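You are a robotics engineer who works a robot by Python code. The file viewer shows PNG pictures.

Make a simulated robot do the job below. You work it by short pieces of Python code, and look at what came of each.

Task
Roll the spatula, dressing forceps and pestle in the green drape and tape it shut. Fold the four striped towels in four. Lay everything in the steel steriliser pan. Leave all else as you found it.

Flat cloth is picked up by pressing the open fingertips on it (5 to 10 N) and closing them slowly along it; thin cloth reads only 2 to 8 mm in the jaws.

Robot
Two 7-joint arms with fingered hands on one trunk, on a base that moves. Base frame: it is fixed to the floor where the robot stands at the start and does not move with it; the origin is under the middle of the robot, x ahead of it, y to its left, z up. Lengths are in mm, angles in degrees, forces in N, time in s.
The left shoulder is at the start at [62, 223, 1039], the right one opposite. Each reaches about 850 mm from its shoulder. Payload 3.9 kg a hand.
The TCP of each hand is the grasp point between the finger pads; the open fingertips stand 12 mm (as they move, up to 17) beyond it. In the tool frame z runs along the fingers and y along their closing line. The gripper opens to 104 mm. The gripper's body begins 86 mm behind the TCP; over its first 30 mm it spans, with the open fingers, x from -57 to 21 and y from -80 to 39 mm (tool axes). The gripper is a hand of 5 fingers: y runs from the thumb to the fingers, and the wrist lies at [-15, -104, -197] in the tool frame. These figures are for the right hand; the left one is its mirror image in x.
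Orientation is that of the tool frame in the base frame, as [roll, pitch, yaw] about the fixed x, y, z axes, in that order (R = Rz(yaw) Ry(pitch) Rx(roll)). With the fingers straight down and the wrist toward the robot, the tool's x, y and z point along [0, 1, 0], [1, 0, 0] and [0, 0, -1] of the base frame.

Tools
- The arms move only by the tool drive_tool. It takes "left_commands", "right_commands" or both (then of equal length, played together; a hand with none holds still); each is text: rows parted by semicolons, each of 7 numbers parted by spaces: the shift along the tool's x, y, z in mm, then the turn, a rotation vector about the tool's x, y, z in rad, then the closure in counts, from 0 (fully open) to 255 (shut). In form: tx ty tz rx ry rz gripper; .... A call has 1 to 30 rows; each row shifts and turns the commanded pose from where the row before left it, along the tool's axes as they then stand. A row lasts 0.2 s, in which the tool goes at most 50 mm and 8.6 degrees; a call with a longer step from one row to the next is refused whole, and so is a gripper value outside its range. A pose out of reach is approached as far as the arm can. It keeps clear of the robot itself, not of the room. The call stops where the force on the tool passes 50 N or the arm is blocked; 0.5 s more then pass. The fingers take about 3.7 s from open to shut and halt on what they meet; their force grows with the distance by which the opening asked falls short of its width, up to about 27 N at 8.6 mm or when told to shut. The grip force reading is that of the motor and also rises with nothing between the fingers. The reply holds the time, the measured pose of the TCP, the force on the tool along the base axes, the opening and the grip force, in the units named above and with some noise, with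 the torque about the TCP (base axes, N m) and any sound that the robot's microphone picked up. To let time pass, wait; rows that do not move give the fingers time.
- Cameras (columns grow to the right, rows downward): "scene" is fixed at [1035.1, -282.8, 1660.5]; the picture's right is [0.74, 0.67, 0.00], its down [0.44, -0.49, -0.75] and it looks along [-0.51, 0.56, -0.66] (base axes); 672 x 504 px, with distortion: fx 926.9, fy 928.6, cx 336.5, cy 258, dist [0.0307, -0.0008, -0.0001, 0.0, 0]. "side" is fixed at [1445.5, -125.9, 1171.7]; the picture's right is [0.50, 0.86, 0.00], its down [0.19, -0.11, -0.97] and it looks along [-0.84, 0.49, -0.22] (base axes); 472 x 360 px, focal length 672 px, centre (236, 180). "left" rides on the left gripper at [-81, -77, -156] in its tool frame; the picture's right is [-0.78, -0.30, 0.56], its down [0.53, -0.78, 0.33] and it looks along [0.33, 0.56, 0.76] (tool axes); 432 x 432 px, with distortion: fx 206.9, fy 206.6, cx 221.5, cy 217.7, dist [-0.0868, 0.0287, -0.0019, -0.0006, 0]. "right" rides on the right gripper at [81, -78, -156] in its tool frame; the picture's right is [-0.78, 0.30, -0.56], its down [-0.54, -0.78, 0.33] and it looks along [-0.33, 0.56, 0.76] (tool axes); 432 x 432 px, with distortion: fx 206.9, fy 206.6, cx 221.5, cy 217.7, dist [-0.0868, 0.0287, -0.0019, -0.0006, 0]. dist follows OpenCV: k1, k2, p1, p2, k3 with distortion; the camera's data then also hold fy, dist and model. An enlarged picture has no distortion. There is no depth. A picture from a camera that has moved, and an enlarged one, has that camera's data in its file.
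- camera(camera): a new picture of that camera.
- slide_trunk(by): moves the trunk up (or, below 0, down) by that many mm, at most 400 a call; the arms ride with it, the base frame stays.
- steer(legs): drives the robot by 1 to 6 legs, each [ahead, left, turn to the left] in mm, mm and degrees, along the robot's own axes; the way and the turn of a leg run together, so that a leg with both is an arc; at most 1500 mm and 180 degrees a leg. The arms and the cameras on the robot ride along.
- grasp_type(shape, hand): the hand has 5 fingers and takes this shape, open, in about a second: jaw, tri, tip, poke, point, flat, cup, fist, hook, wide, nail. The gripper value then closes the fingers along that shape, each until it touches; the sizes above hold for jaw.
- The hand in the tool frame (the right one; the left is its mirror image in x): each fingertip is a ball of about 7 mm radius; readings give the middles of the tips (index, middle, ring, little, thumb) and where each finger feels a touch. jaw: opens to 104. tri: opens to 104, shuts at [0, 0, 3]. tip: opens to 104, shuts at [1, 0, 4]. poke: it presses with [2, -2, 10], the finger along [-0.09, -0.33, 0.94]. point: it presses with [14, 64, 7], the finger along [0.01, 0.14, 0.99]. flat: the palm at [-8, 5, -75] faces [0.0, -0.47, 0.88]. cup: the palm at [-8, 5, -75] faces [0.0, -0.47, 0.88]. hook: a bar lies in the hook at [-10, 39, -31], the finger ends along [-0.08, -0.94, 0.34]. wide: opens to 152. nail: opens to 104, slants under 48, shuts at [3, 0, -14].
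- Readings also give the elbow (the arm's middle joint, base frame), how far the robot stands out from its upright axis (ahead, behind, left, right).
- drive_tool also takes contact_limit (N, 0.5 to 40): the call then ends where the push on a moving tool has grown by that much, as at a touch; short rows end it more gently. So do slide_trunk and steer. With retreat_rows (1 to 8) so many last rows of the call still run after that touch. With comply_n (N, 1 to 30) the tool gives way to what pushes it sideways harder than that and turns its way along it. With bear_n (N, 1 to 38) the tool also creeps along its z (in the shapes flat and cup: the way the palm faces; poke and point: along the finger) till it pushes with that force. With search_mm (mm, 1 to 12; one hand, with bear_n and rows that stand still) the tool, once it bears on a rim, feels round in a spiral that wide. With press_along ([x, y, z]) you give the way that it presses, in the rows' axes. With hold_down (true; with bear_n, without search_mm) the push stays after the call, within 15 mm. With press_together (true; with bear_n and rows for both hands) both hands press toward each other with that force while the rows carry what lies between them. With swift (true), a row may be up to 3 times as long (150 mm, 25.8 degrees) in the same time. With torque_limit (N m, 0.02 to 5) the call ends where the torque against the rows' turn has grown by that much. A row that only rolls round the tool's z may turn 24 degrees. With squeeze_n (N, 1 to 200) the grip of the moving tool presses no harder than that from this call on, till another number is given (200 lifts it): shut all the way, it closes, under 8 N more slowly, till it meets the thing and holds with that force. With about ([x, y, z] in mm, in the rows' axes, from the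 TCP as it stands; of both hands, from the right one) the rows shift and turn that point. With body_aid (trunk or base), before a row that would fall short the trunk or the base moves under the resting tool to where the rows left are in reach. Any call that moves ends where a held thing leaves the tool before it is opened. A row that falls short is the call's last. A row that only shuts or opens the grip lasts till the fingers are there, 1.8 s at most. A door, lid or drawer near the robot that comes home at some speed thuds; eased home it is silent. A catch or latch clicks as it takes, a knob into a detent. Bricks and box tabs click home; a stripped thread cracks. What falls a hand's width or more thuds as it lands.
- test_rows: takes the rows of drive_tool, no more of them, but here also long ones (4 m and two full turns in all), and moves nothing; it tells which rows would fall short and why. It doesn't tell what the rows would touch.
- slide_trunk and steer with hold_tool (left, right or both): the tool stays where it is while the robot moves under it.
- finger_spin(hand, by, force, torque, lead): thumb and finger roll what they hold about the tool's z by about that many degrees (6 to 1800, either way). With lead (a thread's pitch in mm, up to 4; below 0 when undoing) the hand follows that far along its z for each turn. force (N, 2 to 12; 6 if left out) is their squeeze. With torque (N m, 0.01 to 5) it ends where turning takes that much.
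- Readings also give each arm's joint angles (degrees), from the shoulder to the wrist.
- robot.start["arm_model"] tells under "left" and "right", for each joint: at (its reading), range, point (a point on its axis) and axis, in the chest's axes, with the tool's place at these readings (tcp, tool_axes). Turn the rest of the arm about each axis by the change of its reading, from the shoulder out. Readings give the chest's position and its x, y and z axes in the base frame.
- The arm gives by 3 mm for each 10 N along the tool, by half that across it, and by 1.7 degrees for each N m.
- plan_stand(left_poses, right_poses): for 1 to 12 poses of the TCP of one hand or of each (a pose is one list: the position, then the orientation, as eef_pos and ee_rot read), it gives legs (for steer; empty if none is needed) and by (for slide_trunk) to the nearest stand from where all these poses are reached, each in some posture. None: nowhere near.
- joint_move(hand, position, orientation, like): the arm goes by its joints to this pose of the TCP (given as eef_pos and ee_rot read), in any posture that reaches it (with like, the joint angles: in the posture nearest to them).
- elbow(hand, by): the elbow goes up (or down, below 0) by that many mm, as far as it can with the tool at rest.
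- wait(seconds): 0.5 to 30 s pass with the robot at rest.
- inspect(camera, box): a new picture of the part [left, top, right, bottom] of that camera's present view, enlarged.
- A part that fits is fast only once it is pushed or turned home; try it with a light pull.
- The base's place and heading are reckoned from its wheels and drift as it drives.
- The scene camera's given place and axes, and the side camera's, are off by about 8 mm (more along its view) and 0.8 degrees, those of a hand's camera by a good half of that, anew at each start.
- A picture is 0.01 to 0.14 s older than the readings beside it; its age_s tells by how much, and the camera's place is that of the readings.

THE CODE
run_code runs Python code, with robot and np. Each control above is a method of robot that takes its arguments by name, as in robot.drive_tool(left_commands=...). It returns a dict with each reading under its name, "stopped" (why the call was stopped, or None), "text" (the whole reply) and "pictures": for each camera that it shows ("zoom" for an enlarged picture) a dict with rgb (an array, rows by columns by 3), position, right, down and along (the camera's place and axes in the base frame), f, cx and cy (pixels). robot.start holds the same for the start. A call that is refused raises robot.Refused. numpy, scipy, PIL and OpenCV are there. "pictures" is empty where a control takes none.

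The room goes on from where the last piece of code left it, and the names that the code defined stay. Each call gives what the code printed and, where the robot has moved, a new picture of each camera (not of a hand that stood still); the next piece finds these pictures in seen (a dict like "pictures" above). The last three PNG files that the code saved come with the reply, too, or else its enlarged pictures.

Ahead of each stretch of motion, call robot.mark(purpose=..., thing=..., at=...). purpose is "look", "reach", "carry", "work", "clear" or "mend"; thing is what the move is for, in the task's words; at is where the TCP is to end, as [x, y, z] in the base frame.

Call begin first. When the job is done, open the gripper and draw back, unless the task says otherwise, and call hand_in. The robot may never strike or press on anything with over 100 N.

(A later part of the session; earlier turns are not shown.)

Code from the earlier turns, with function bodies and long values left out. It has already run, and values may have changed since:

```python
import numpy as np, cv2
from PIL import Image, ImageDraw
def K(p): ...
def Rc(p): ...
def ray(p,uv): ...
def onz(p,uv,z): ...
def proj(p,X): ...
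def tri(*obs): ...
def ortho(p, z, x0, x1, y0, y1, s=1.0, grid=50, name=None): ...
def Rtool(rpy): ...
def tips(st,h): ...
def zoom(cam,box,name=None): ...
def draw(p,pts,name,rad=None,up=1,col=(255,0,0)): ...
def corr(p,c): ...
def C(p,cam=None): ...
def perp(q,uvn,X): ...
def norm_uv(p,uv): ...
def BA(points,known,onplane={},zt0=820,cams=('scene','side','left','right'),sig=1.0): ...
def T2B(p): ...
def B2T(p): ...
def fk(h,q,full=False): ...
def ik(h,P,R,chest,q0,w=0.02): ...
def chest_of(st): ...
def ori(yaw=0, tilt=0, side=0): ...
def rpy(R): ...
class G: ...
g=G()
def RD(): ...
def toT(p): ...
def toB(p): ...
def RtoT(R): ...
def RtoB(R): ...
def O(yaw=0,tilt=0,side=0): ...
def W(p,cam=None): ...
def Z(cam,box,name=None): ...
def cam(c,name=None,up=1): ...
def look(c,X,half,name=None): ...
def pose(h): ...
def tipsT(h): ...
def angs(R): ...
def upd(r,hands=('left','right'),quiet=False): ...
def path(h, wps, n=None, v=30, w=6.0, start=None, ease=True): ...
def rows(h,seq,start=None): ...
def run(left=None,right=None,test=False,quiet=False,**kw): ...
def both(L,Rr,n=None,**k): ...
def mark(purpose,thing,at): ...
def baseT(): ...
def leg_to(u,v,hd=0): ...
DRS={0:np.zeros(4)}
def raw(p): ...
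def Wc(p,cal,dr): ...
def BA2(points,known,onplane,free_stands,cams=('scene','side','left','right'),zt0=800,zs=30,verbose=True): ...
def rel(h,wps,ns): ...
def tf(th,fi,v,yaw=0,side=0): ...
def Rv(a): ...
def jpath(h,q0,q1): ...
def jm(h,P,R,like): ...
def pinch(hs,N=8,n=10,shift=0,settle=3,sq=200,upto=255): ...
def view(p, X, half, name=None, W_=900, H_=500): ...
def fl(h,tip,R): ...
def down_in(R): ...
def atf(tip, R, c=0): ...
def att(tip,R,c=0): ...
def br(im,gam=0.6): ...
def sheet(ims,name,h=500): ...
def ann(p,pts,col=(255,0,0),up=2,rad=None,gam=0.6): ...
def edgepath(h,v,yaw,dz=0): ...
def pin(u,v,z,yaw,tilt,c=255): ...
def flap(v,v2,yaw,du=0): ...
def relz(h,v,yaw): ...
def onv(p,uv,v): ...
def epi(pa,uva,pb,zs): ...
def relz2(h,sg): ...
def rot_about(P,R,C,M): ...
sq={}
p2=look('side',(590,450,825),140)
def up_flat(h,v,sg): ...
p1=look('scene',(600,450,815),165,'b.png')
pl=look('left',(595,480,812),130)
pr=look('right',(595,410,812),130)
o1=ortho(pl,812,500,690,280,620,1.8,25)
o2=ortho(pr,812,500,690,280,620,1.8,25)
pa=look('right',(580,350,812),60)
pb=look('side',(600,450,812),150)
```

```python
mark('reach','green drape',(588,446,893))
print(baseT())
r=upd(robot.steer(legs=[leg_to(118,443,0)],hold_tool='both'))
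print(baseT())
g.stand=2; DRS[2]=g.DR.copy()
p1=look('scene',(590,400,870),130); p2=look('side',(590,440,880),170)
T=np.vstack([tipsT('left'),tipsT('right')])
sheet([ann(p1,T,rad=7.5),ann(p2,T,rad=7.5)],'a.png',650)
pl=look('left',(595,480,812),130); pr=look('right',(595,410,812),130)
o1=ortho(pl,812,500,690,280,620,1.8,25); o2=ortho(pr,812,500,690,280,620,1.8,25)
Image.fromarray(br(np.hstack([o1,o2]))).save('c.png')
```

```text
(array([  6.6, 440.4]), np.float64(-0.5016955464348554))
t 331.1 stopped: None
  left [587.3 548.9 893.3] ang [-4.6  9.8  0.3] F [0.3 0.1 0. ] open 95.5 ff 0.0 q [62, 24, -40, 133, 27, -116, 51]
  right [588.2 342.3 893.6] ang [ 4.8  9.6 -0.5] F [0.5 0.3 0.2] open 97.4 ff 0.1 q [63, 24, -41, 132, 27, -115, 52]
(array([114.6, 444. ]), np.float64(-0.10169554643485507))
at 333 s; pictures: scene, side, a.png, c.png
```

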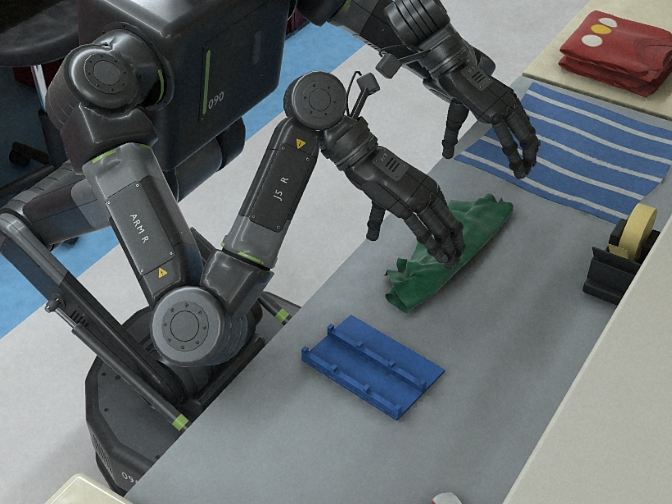

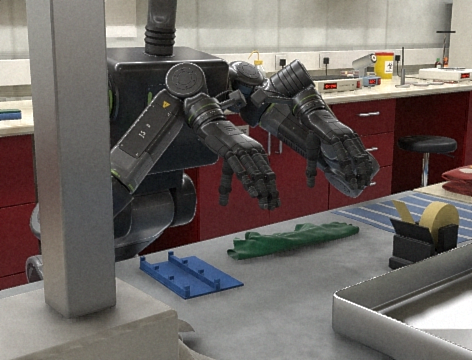

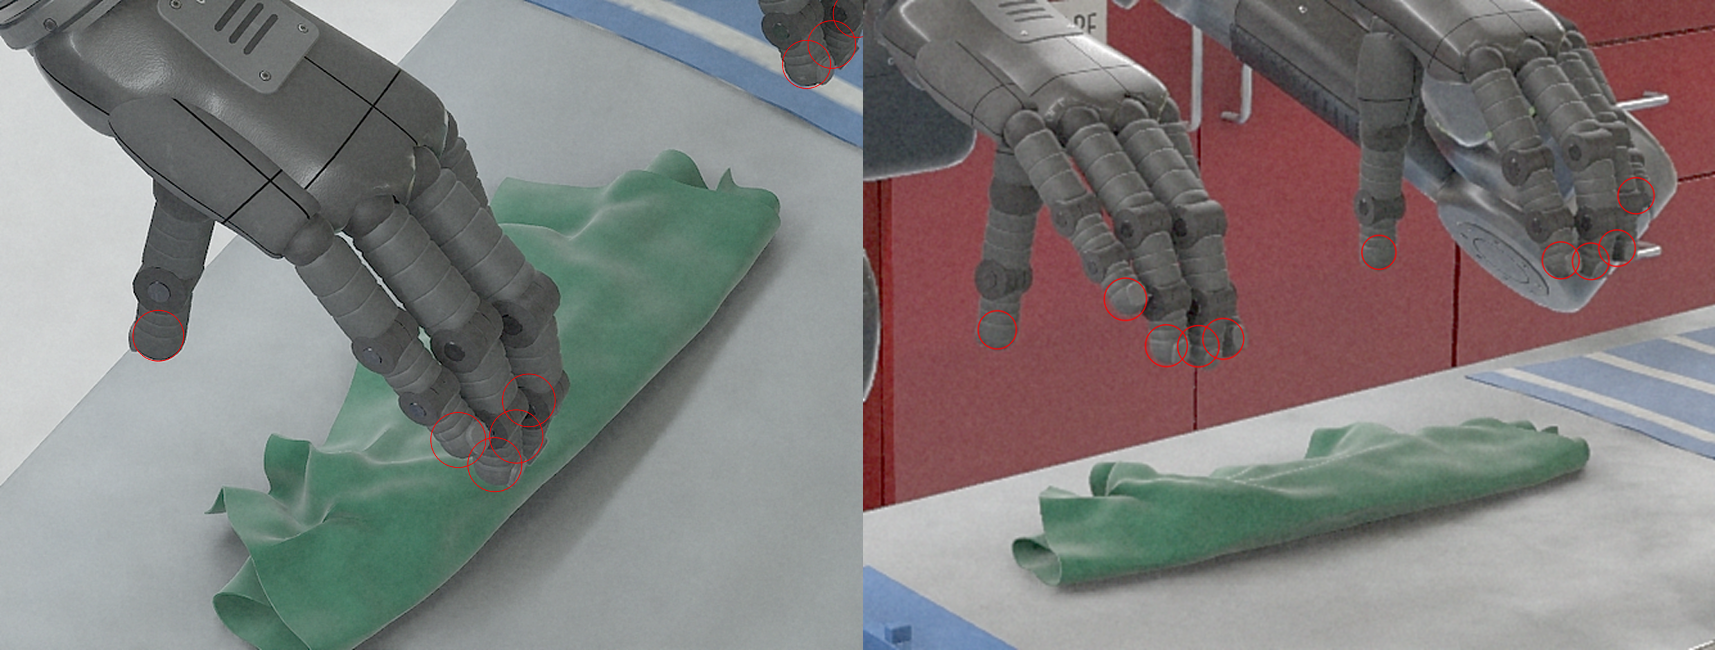

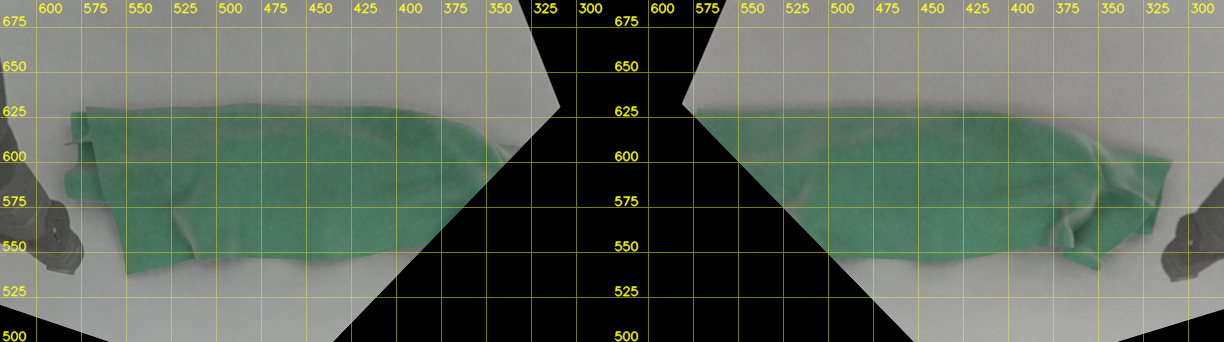

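```python
g.DR=g.DR+np.array([0.8,0.4,0,0]); DRS[2]=g.DR.copy()
cL=cR=150
PL=np.array([588,550,818.]); PR=np.array([574,343,818.])
RL=O(-5,5); RR=O(5,5)
L=[(PL+[0,0,30],RL,cL),(PL,RL,cL)]; Rr=[(PR+[0,0,30],RR,cR),(PR,RR,cR)]
sq=both(L,Rr)
L2=[(PL+[10,0,0],RL,255),((598,550,870),O(-5,-15),255),((640,550,832),O(-5,-50),255)]; R2=[(PR+[10,0,0],RR,255),((594,343,870),O(5,-15),255),((636,343,832),O(5,-50),255)]
s2=both(L+L2,Rr+R2)
run(**s2,test=True)
print(g.st['left_elbow'],g.st['right_elbow'],toT(g.st['left_elbow']),toT(g.st['right_elbow']))
mark('reach','green drape',(PL+PR)/2)
run(**sq)
for h in ('left','right'): print(tipsT(h))
pl=look('left',(590,545,810),60); pr=look('right',(577,348,810),60)
sheet([ann(pl,[]),ann(pr,[])],'c.png',600)
p2=look('side',(590,450,820),150)
Image.fromarray(cv2.resize(br(p2['rgb'],0.55),None,fx=2.2,fy=2.2,interpolation=cv2.INTER_CUBIC)).save('b.png')
```

```text
33 rows: every row is in reach
left fingertips at the last pose, as now bent (base frame): [[575.0, 639.0, 786.0], [572.0, 655.0, 784.0], [573.0, 672.0, 786.0], [586.0, 689.0, 801.0], [500.0, 638.0, 877.0]]
right fingertips at the last pose, as now bent (base frame): [[598.0, 451.0, 787.0], [603.0, 435.0, 784.0], [610.0, 419.0, 786.0], [626.0, 408.0, 801.0], [528.0, 427.0, 877.0]]
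[290.0, 846.0, 861.0] [401.0, 163.0, 863.0] [427.6 791.1 861. ] [429.2  99.2 863. ]
t 338.3 stopped: None
  left [588.  550.6 817.8] ang [-4.9  5.1  0.3] F [ 0.4 -0.2  0.1] open 41.4 ff 0.0 q [62, 35, -54, 130, 30, -101, 61]
  right [574.3 343.1 817.5] ang [ 5.   5.1 -0.3] F [ 0.3 -0.   0.5] open 40.3 ff 0.0 q [62, 35, -56, 132, 29, -103, 64]
   left joints allow a turn about the tool's z of [240.0, -20.0]
   right joints allow a turn about the tool's z of [90.0, -240.0]
[[615.6 542.2 815.7]
 [616.6 559.5 816.4]
 [619.7 575.2 819.3]
 [621.4 591.3 833.1]
 [560.2 552.9 811.7]]
[[603.1 353.  816. ]
 [603.6 335.  816. ]
 [605.  318.9 819.9]
 [607.  303.5 832.7]
 [546.4 340.8 811.9]]
at 338 s; pictures: scene, right, left, side, c.png, b.png
```

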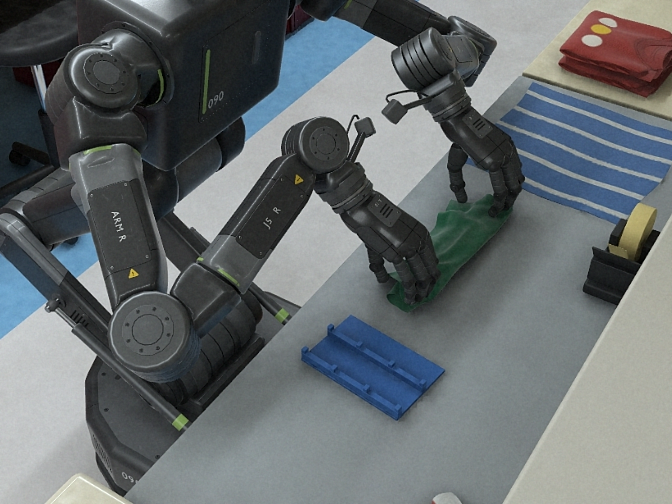

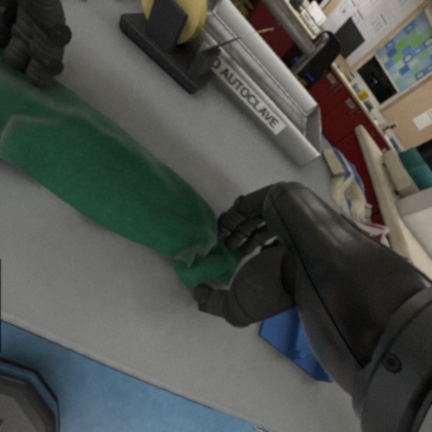

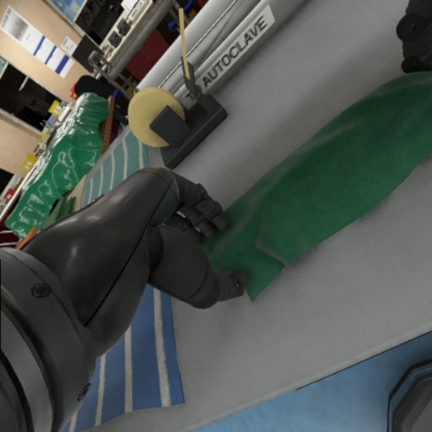

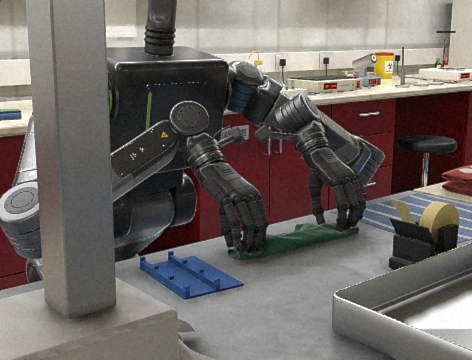

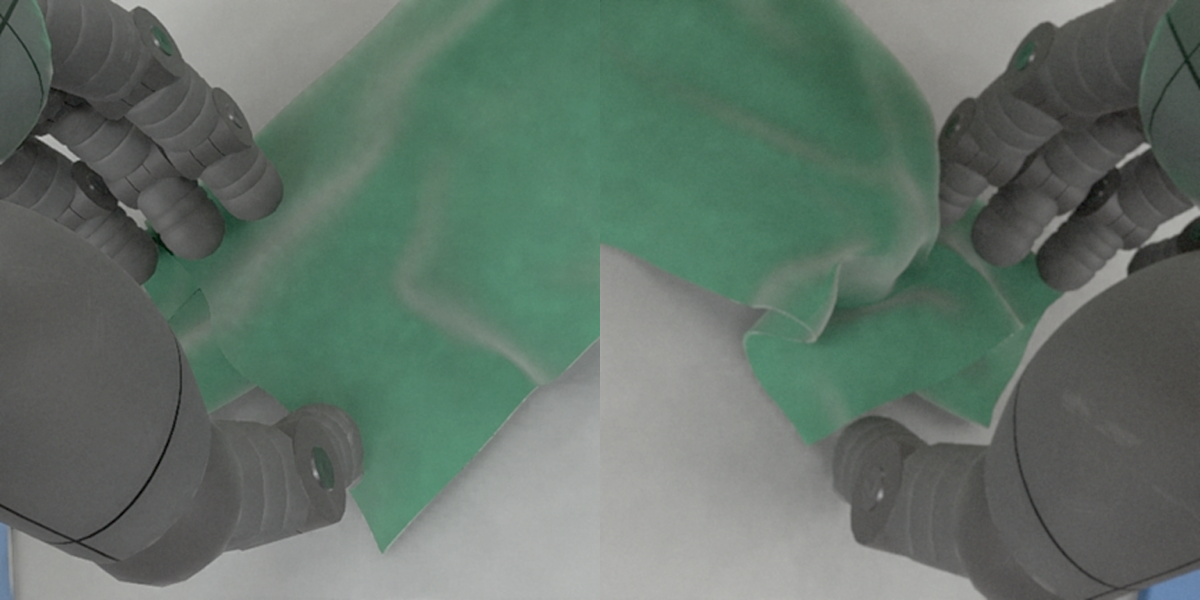

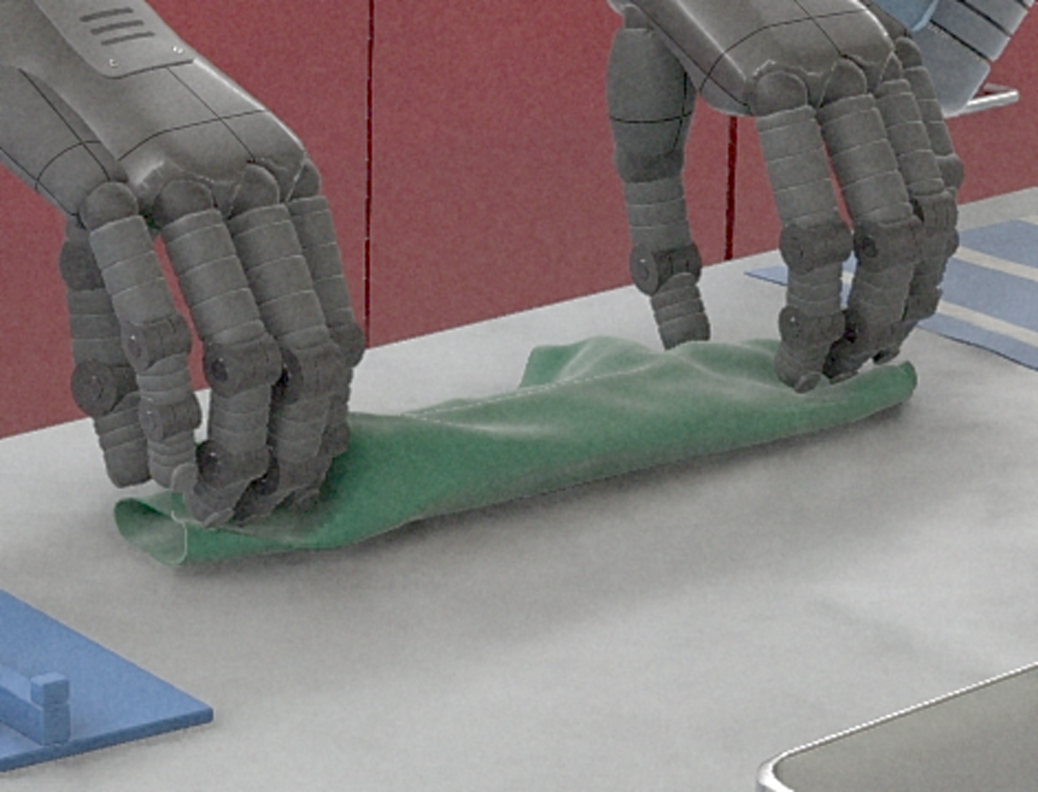

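```python
mark('work','green drape',(590,446,814))
sq=dict(left=[(np.array([587,549,815.]),O(-5,4),150)],right=[(np.array([571,344,815.]),O(5,4),150)])
run(**sq,quiet=True)
pinch(('left','right'),N=6,n=9,shift=12)
for h in ('left','right'): print(tipsT(h))
pl=look('left',(595,540,812),60); pr=look('right',(582,355,812),60)
sheet([ann(pl,[]),ann(pr,[])],'c.png',600)
p2=look('side',(590,450,820),150)
Image.fromarray(cv2.resize(br(p2['rgb'],0.55),None,fx=2.2,fy=2.2,interpolation=cv2.INTER_CUBIC)).save('b.png')
```

```text
t 342.9 stopped: None
  left [598.7 546.4 812.6] ang [-4.9  4.4 -0.6] F [-3.7  3.8  7.8] open 4.5 ff 26.4 q [62, 34, -54, 127, 30, -99, 60]
  right [581.8 345.4 812.5] ang [4.9 4.3 0.4] F [-0.6  1.1  6.1] open 8.7 ff 26.9 q [62, 34, -56, 130, 30, -101, 63]
   left_mean force [-0.57, 0.11, 7.0]
   right_mean force [-1.04, 0.64, 6.36]
   left joints allow a turn about the tool's z of [240.0, -90.0]
   right joints allow a turn about the tool's z of [20.0, -240.0]
[[[-4.6, 12.8, 4.6], [11.5, 5.4, 1.0], [28.3, 4.3, 0.2], [42.8, 5.6, -11.7], [-1.3, 0.5, -1.9]], [[3.1, 14.2, 3.9], [-11.9, 11.2, 3.1], [-27.2, 7.0, -0.2], [-42.6, 9.1, -11.8], [1.2, 0.5, -2.1]]]
[[611.3 540.7 809. ]
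 [605.1 557.4 811.9]
 [605.4 574.2 812.4]
 [607.  588.8 824.2]
 [598.9 545.1 814.5]]
[[595.9 349.8 809.7]
 [594.1 334.6 810.2]
 [591.  318.9 813. ]
 [593.6 303.6 824.7]
 [582.  346.6 814.6]]
at 343 s; pictures: scene, right, left, side, c.png, b.png
```

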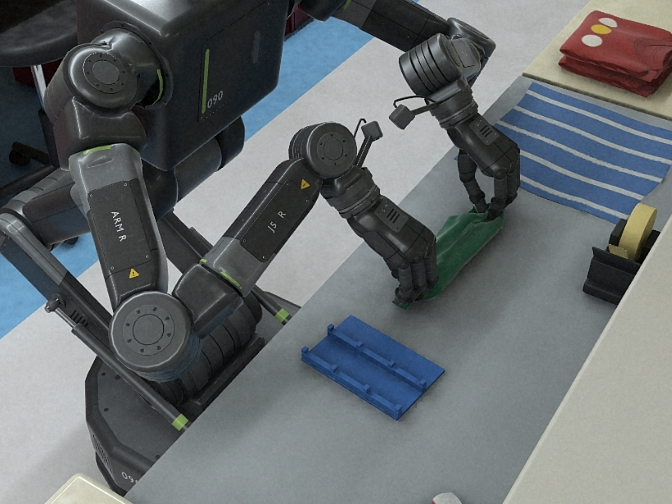

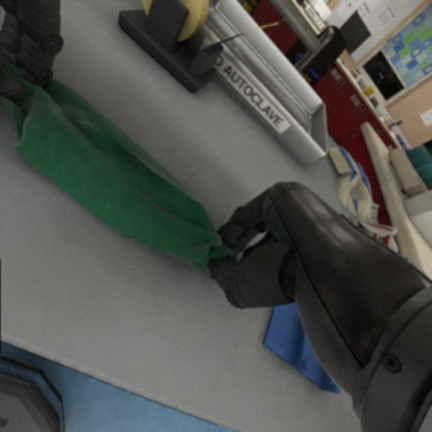

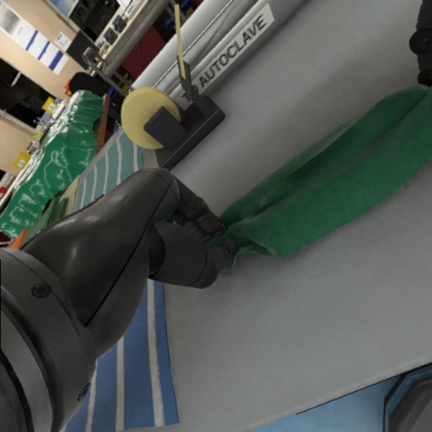

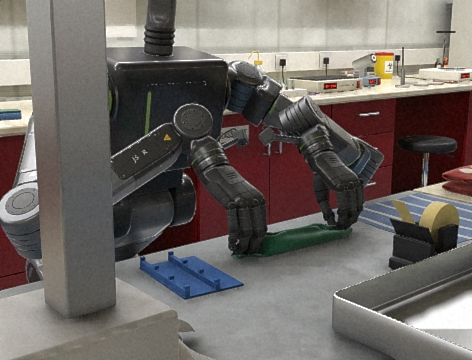

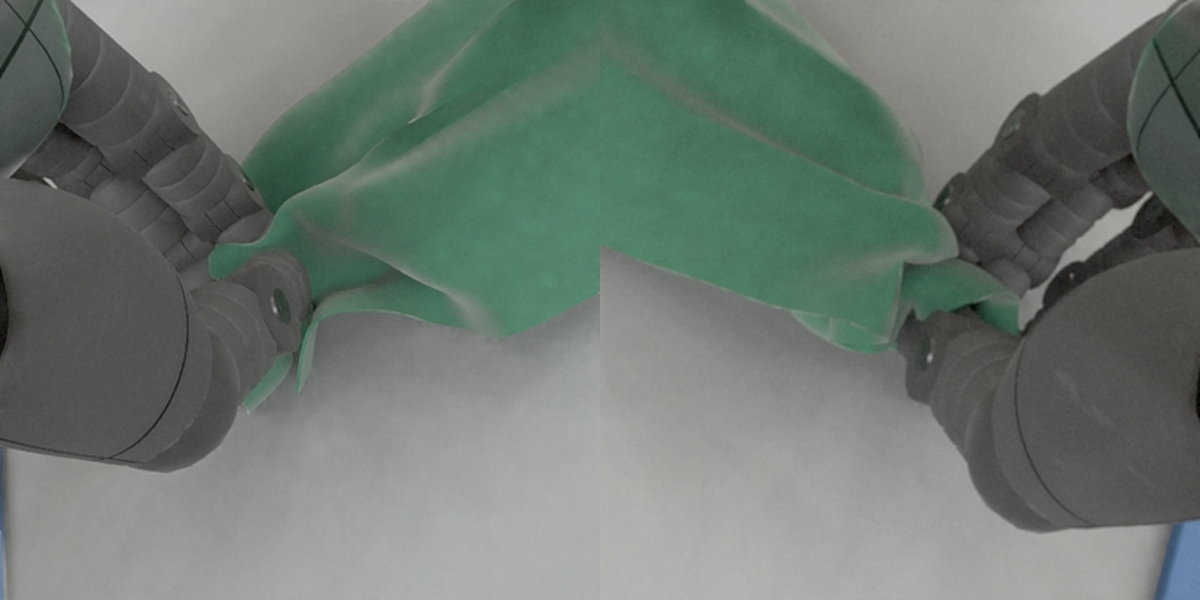

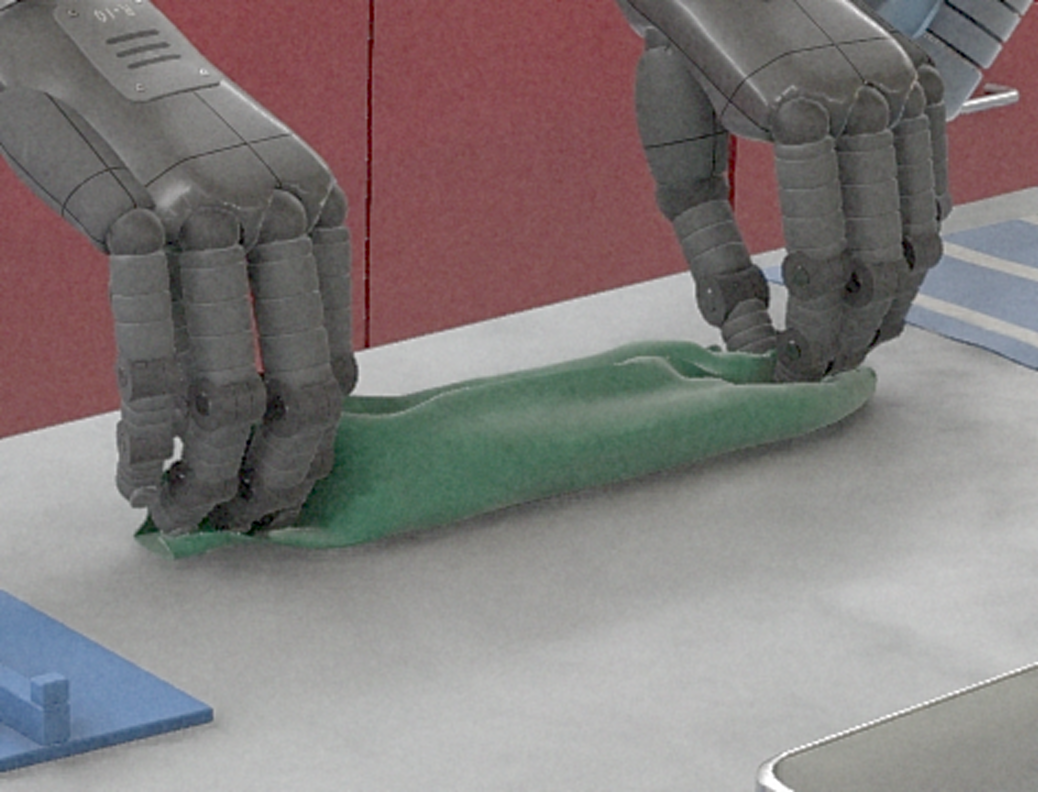

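```python
mark('work','green drape',(600,446,865))
L=[((599,545,830),O(-5,0),255),((603,544,850),O(-5,-15),255),((610,544,862),O(-5,-35),255)]
Rr=[((585,346.5,830),O(5,0),255),((594,347,850),O(5,-15),255),((606,347,862),O(5,-35),255)]
run(**both(L,Rr,n=12))
pl=look('left',(605,470,830),110); pr=look('right',(600,420,830),110)
sheet([ann(pl,[]),ann(pr,[])],'c.png',600)
p2=look('side',(600,450,830),150)
Image.fromarray(cv2.resize(br(p2['rgb'],0.55),None,fx=2.2,fy=2.2,interpolation=cv2.INTER_CUBIC)).save('b.png')
p1=look('scene',(600,450,830),165,'a.png')
```

```text
t 346.4 stopped: None
  left [611.  544.2 858.4] ang [ -5.1 -35.2   0.4] F [ 0.1 -0.2 -0.8] open 0.0 ff 26.7 q [89, 26, -65, 90, 77, -109, 54]
  right [606.7 347.5 859. ] ang [  5.1 -35.1  -0.2] F [ 0.3 -0.9 -0.7] open 6.2 ff 27.1 q [89, 26, -65, 91, 78, -109, 56]
   left joints allow a turn about the tool's z of [110.0, -90.0]
   right joints allow a turn about the tool's z of [90.0, -110.0]
at 346 s; pictures: scene, right, left, side, c.png, b.png, a.png
```

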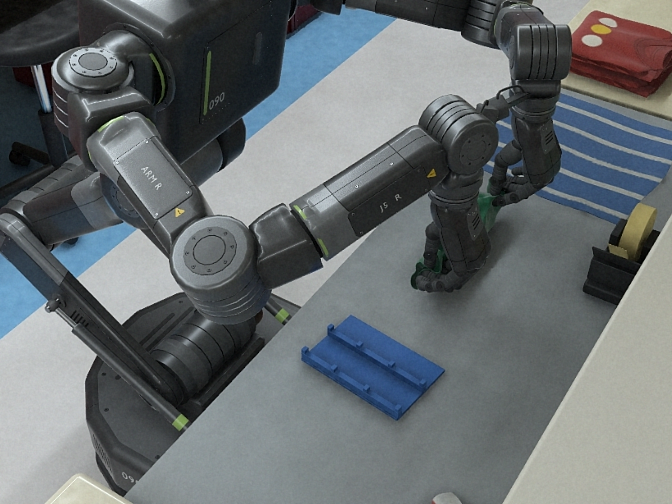

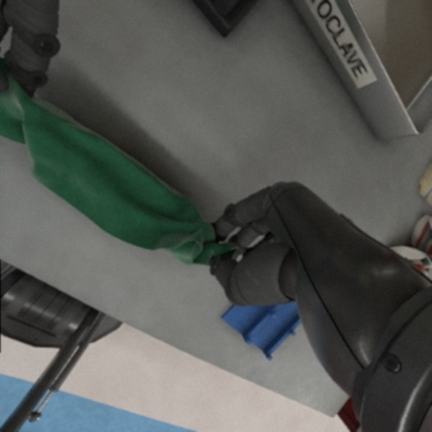

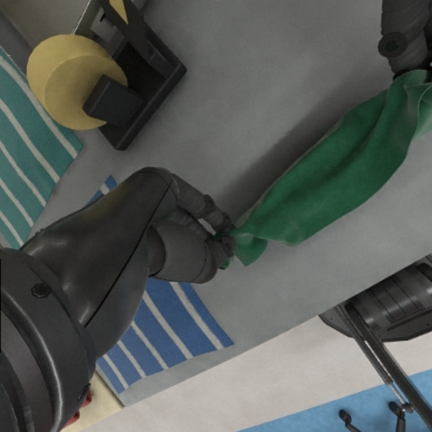

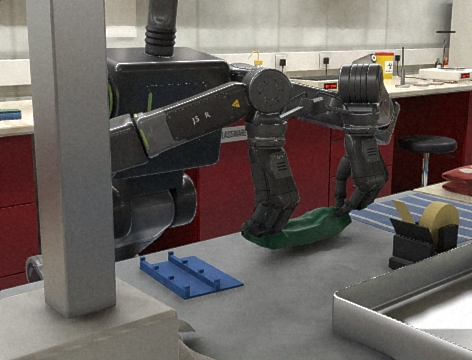

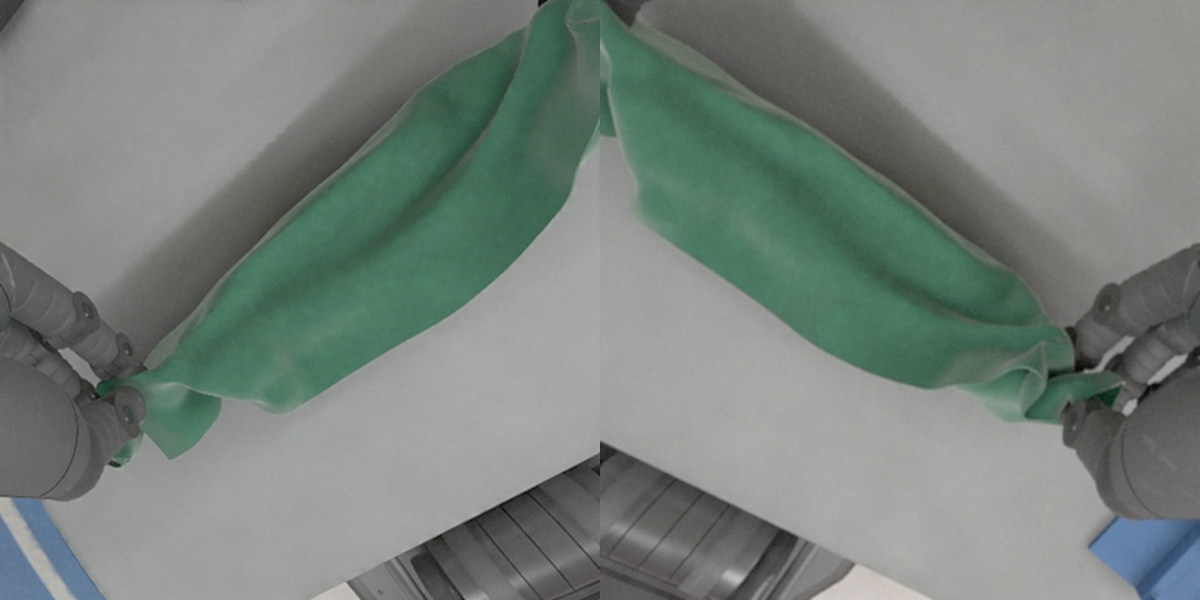

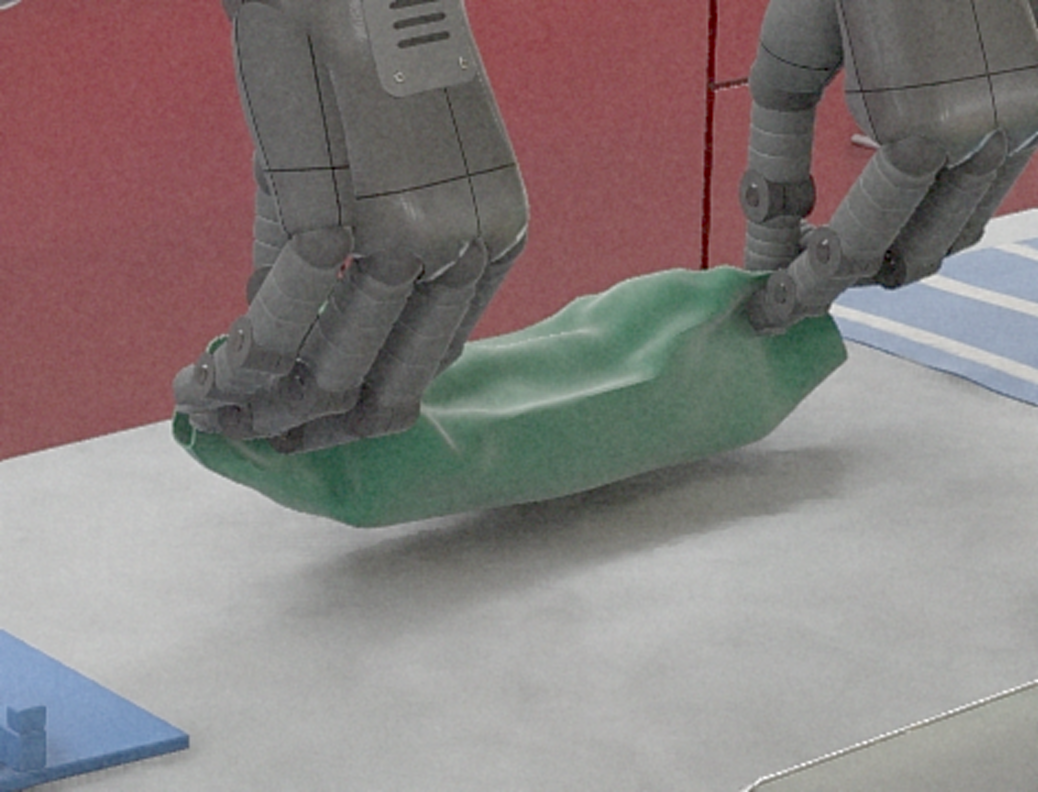

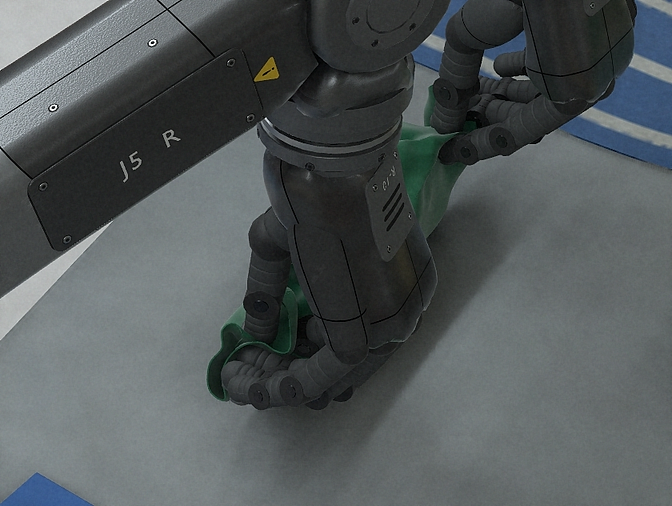

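```python
mark('work','green drape',(645,446,828))
L=[((614,544,846),O(-5,-42),255),((631,544,837),O(-5,-51),255),((650,544,828),O(-5,-57),255)]
Rr=[((610,347.5,846),O(5,-42),255),((627,347.5,837),O(5,-51),255),((646,347.5,828),O(5,-57),255)]
sq=both(L,Rr,n=11)
r=run(**sq,test=True)
if 'every row is in reach' in r['text']: run(**sq)
pl=look('left',(625,470,820),110); pr=look('right',(620,420,820),110)
sheet([ann(pl,[]),ann(pr,[])],'c.png',600)
p2=look('side',(620,450,830),150)
Image.fromarray(cv2.resize(br(p2['rgb'],0.55),None,fx=2.2,fy=2.2,interpolation=cv2.INTER_CUBIC)).save('b.png')
o1=ortho(pl,825,520,720,280,620,1.8,25); o2=ortho(pr,825,520,720,280,620,1.8,25)
Image.fromarray(br(np.hstack([o1,o2]))).save('a.png')
```

```text
11 rows: every row is in reach
left fingertips at the last pose, as now bent (base frame): [[552.0, 630.0, 812.0], [547.0, 649.0, 831.0], [547.0, 665.0, 827.0], [557.0, 681.0, 832.0], [552.0, 634.0, 825.0]]
right fingertips at the last pose, as now bent (base frame): [[576.0, 453.0, 816.0], [581.0, 432.0, 820.0], [586.0, 417.0, 823.0], [600.0, 404.0, 828.0], [579.0, 445.0, 826.0]]
t 349.4 stopped: None
  left [650.  543.9 827.5] ang [ -4.8 -57.    0.2] F [0.1 0.3 0.3] open 0.0 ff 27.0 q [96, 12, -83, 50, 94, -109, 34]
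  right [646.3 346.6 827.9] ang [  4.9 -57.2   0. ] F [ 0.4 -1.1  0.6] open 6.0 ff 27.3 q [96, 13, -84, 51, 95, -108, 35]
   left joints allow a turn about the tool's z of [60.0, -50.0]
   right joints allow a turn about the tool's z of [50.0, -60.0]
at 351 s; pictures: scene, right, left, side, c.png, b.png, a.png
```

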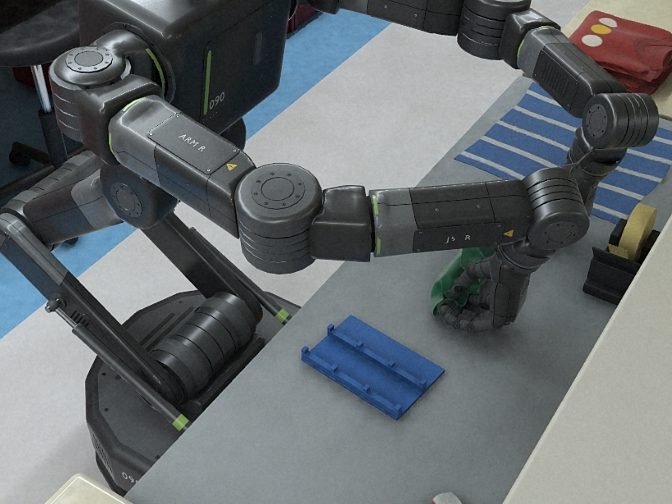

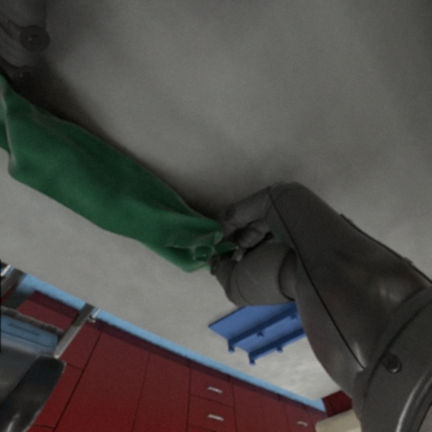

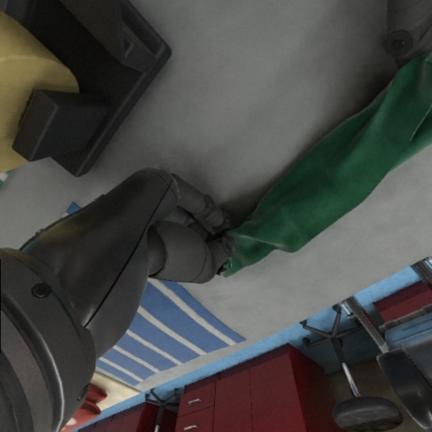

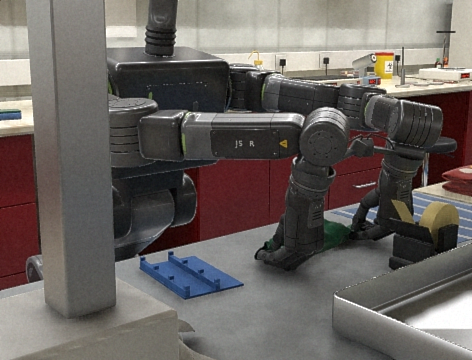

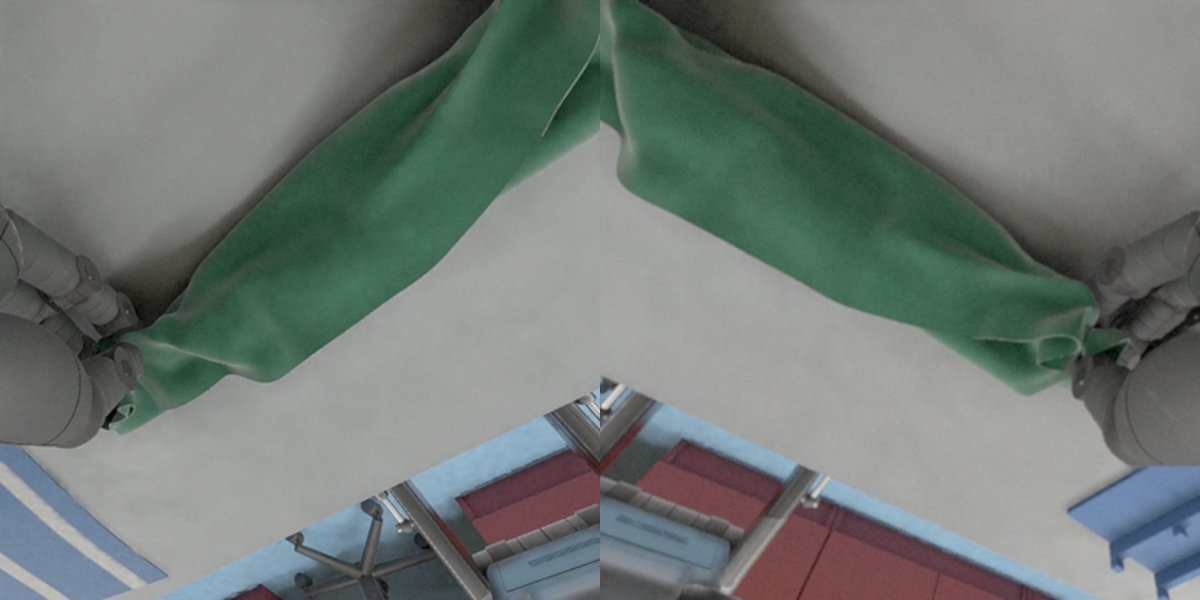

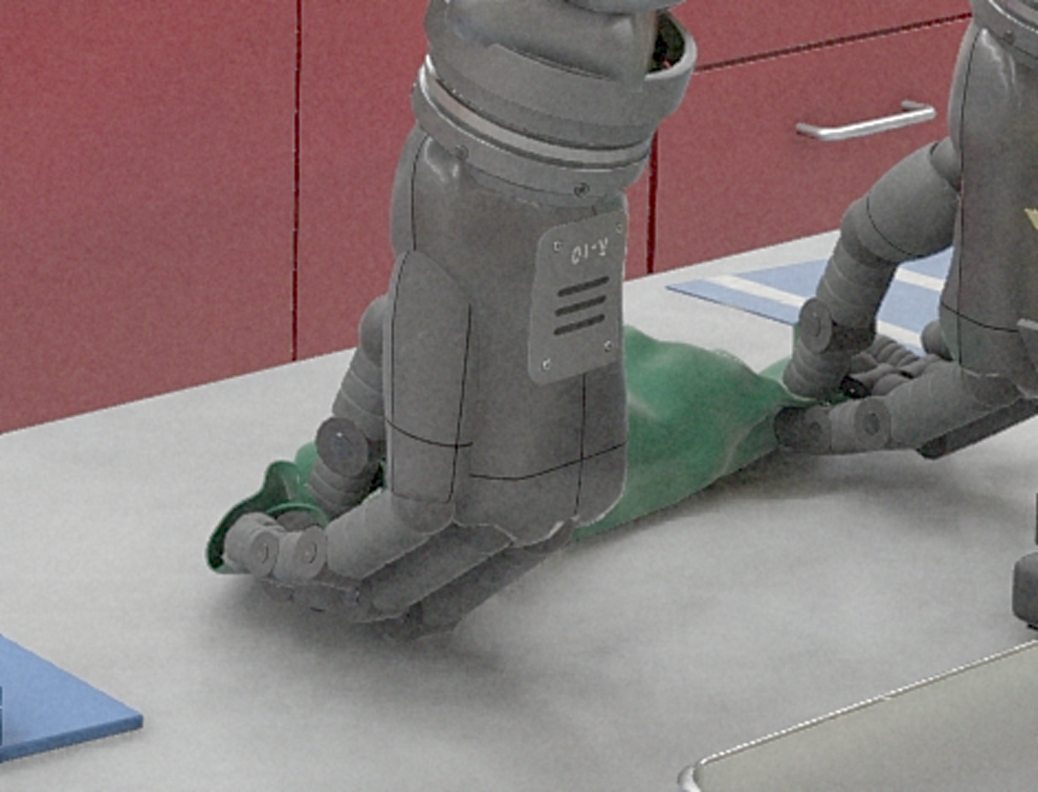

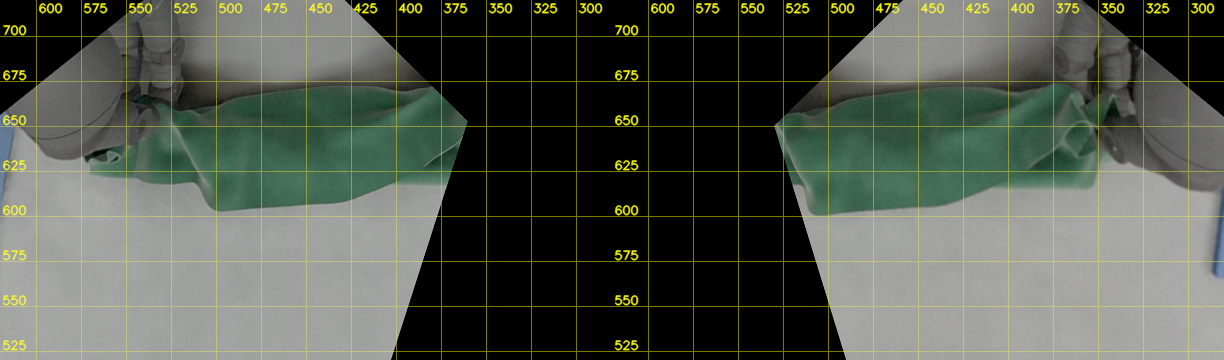

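```python
mark('clear','green drape',(640,446,900))
def relz3(h,sg):
    P,R=pose(h)
    return rel(h,[(P+[0,0,2],O(-5*sg,-55),215),(P+[5,2*sg,8],O(-5*sg,-48),170),[(P+[12,8*sg,22],O(-5*sg,-35),140),(P+[-5,10*sg,75],O(-5*sg,-8),110)]],[3,4,9])
run(left=relz3('left',1),right=relz3('right',-1))
pl=look('left',(635,470,820),130); pr=look('right',(630,420,820),130)
p2=look('side',(630,450,820),150)
Image.fromarray(cv2.resize(br(p2['rgb'],0.55),None,fx=2.2,fy=2.2,interpolation=cv2.INTER_CUBIC)).save('b.png')
o1=ortho(pl,820,540,720,280,620,1.8,25); o2=ortho(pr,820,540,720,280,620,1.8,25)
Image.fromarray(br(np.hstack([o1,o2]))).save('a.png')
p1=look('scene',(635,450,820),165,'c.png')
```

```text
t 354.6 stopped: None
  left [645.  554.4 902.4] ang [-5.2 -8.1 -0.4] F [-0.1 -0.3 -0.3] open 58.9 ff 0.0 q [103, 37, -79, 107, 69, -88, 64]
  right [641.6 337.2 902.7] ang [ 5.1 -8.   0.2] F [ 0.3 -0.4 -0.3] open 58.2 ff 0.0 q [103, 37, -80, 108, 70, -88, 64]
   left joints allow a turn about the tool's z of [150.0, -140.0]
   right joints allow a turn about the tool's z of [140.0, -150.0]
at 355 s; pictures: scene, right, left, side, b.png, a.png, c.png
```

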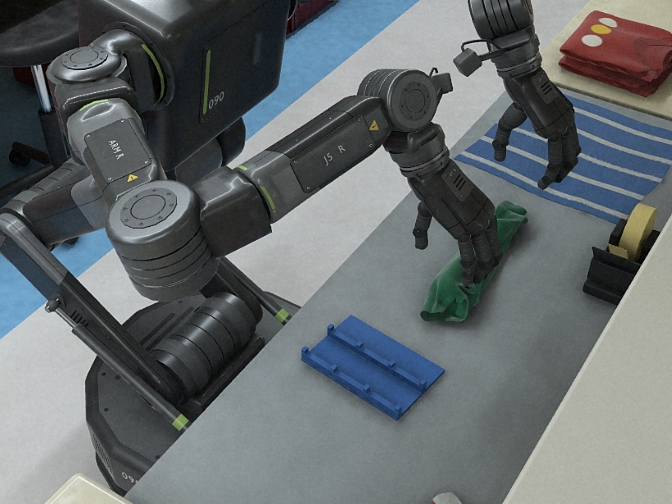

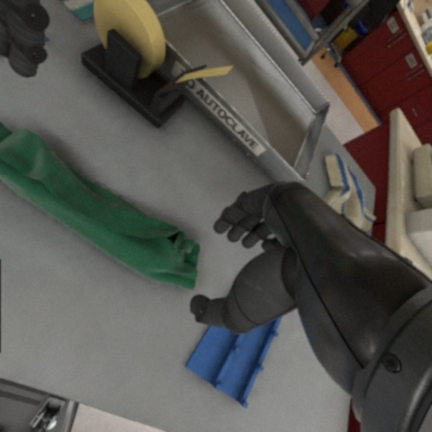

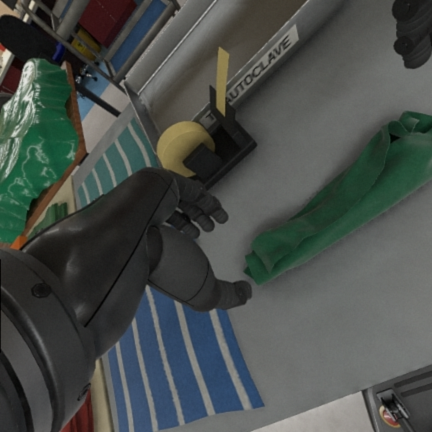

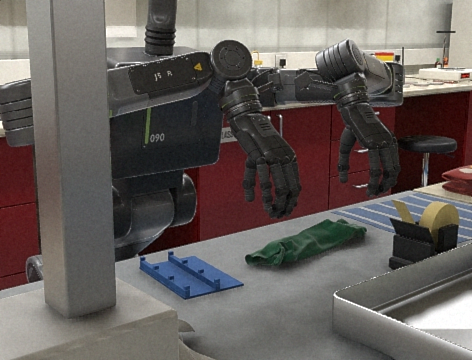

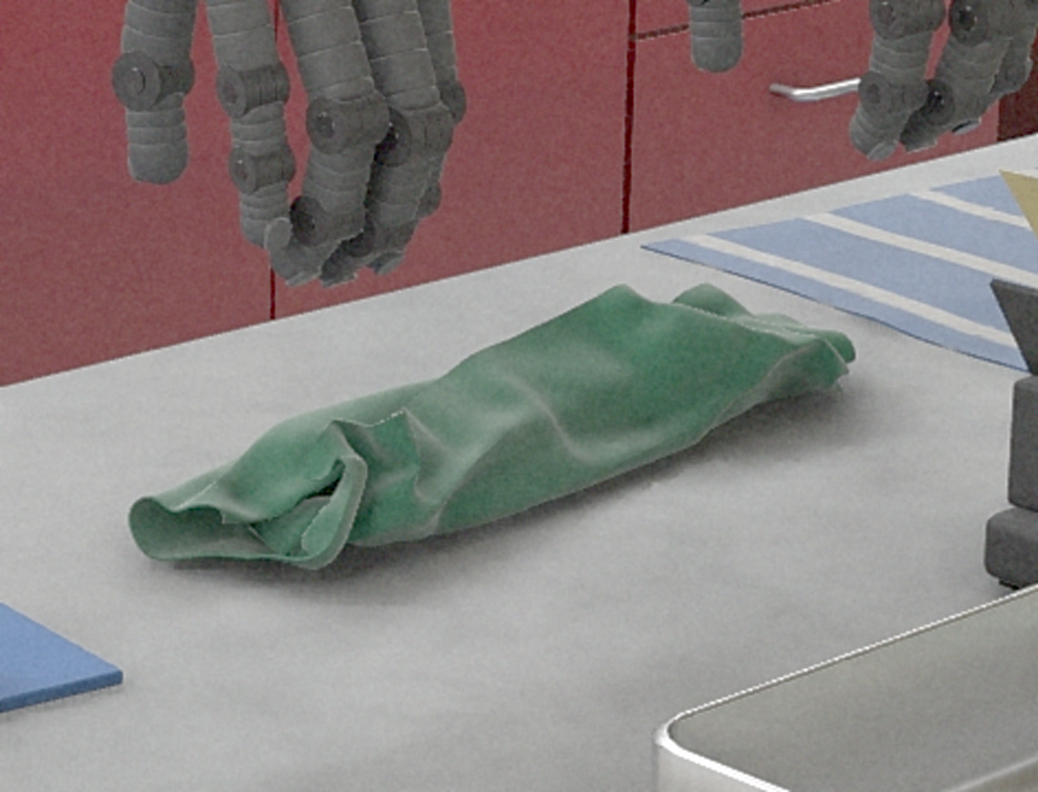

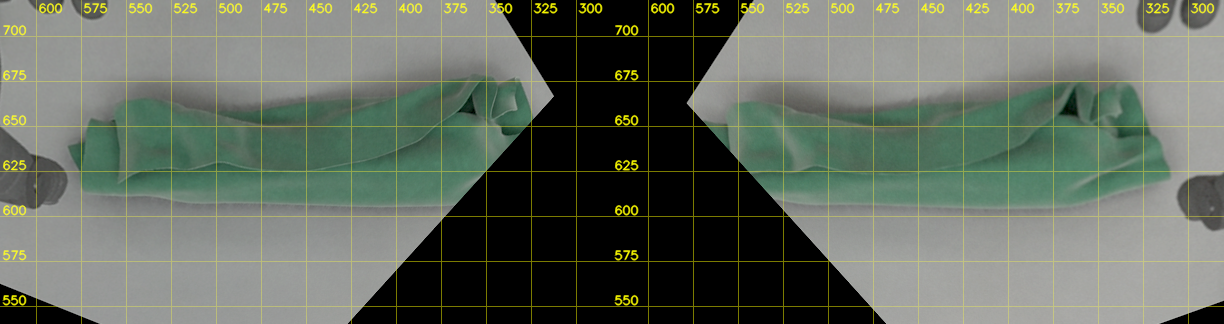

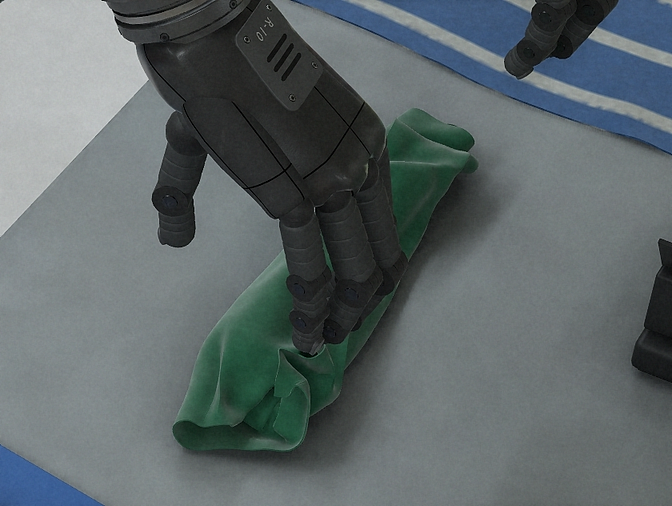

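```python
pl=look('left',(630,465,822),95); pr=look('right',(630,425,822),95)
sheet([ann(pl,[],gam=0.5),ann(pr,[],gam=0.5)],'a.png',760)
tl=look('left',(816,455,905),55); tr=look('right',(816,455,905),55)
tp=[(805,437.4,924.7),(828,437.4,924.7),(816,468.5,885)]
sheet([ann(tl,tp),ann(tr,tp)],'b.png',700)
ts=look('side',(816,470,890),70); tc=look('scene',(816,470,890),70)
sheet([ann(ts,tp),ann(tc,tp)],'c.png',560)
print(pl['position'],pr['position'])
```

```text
[ 581.   485.  1066.1] [ 584.6  409.8 1063.5]
at 355 s; pictures: a.png, b.png, c.png
```

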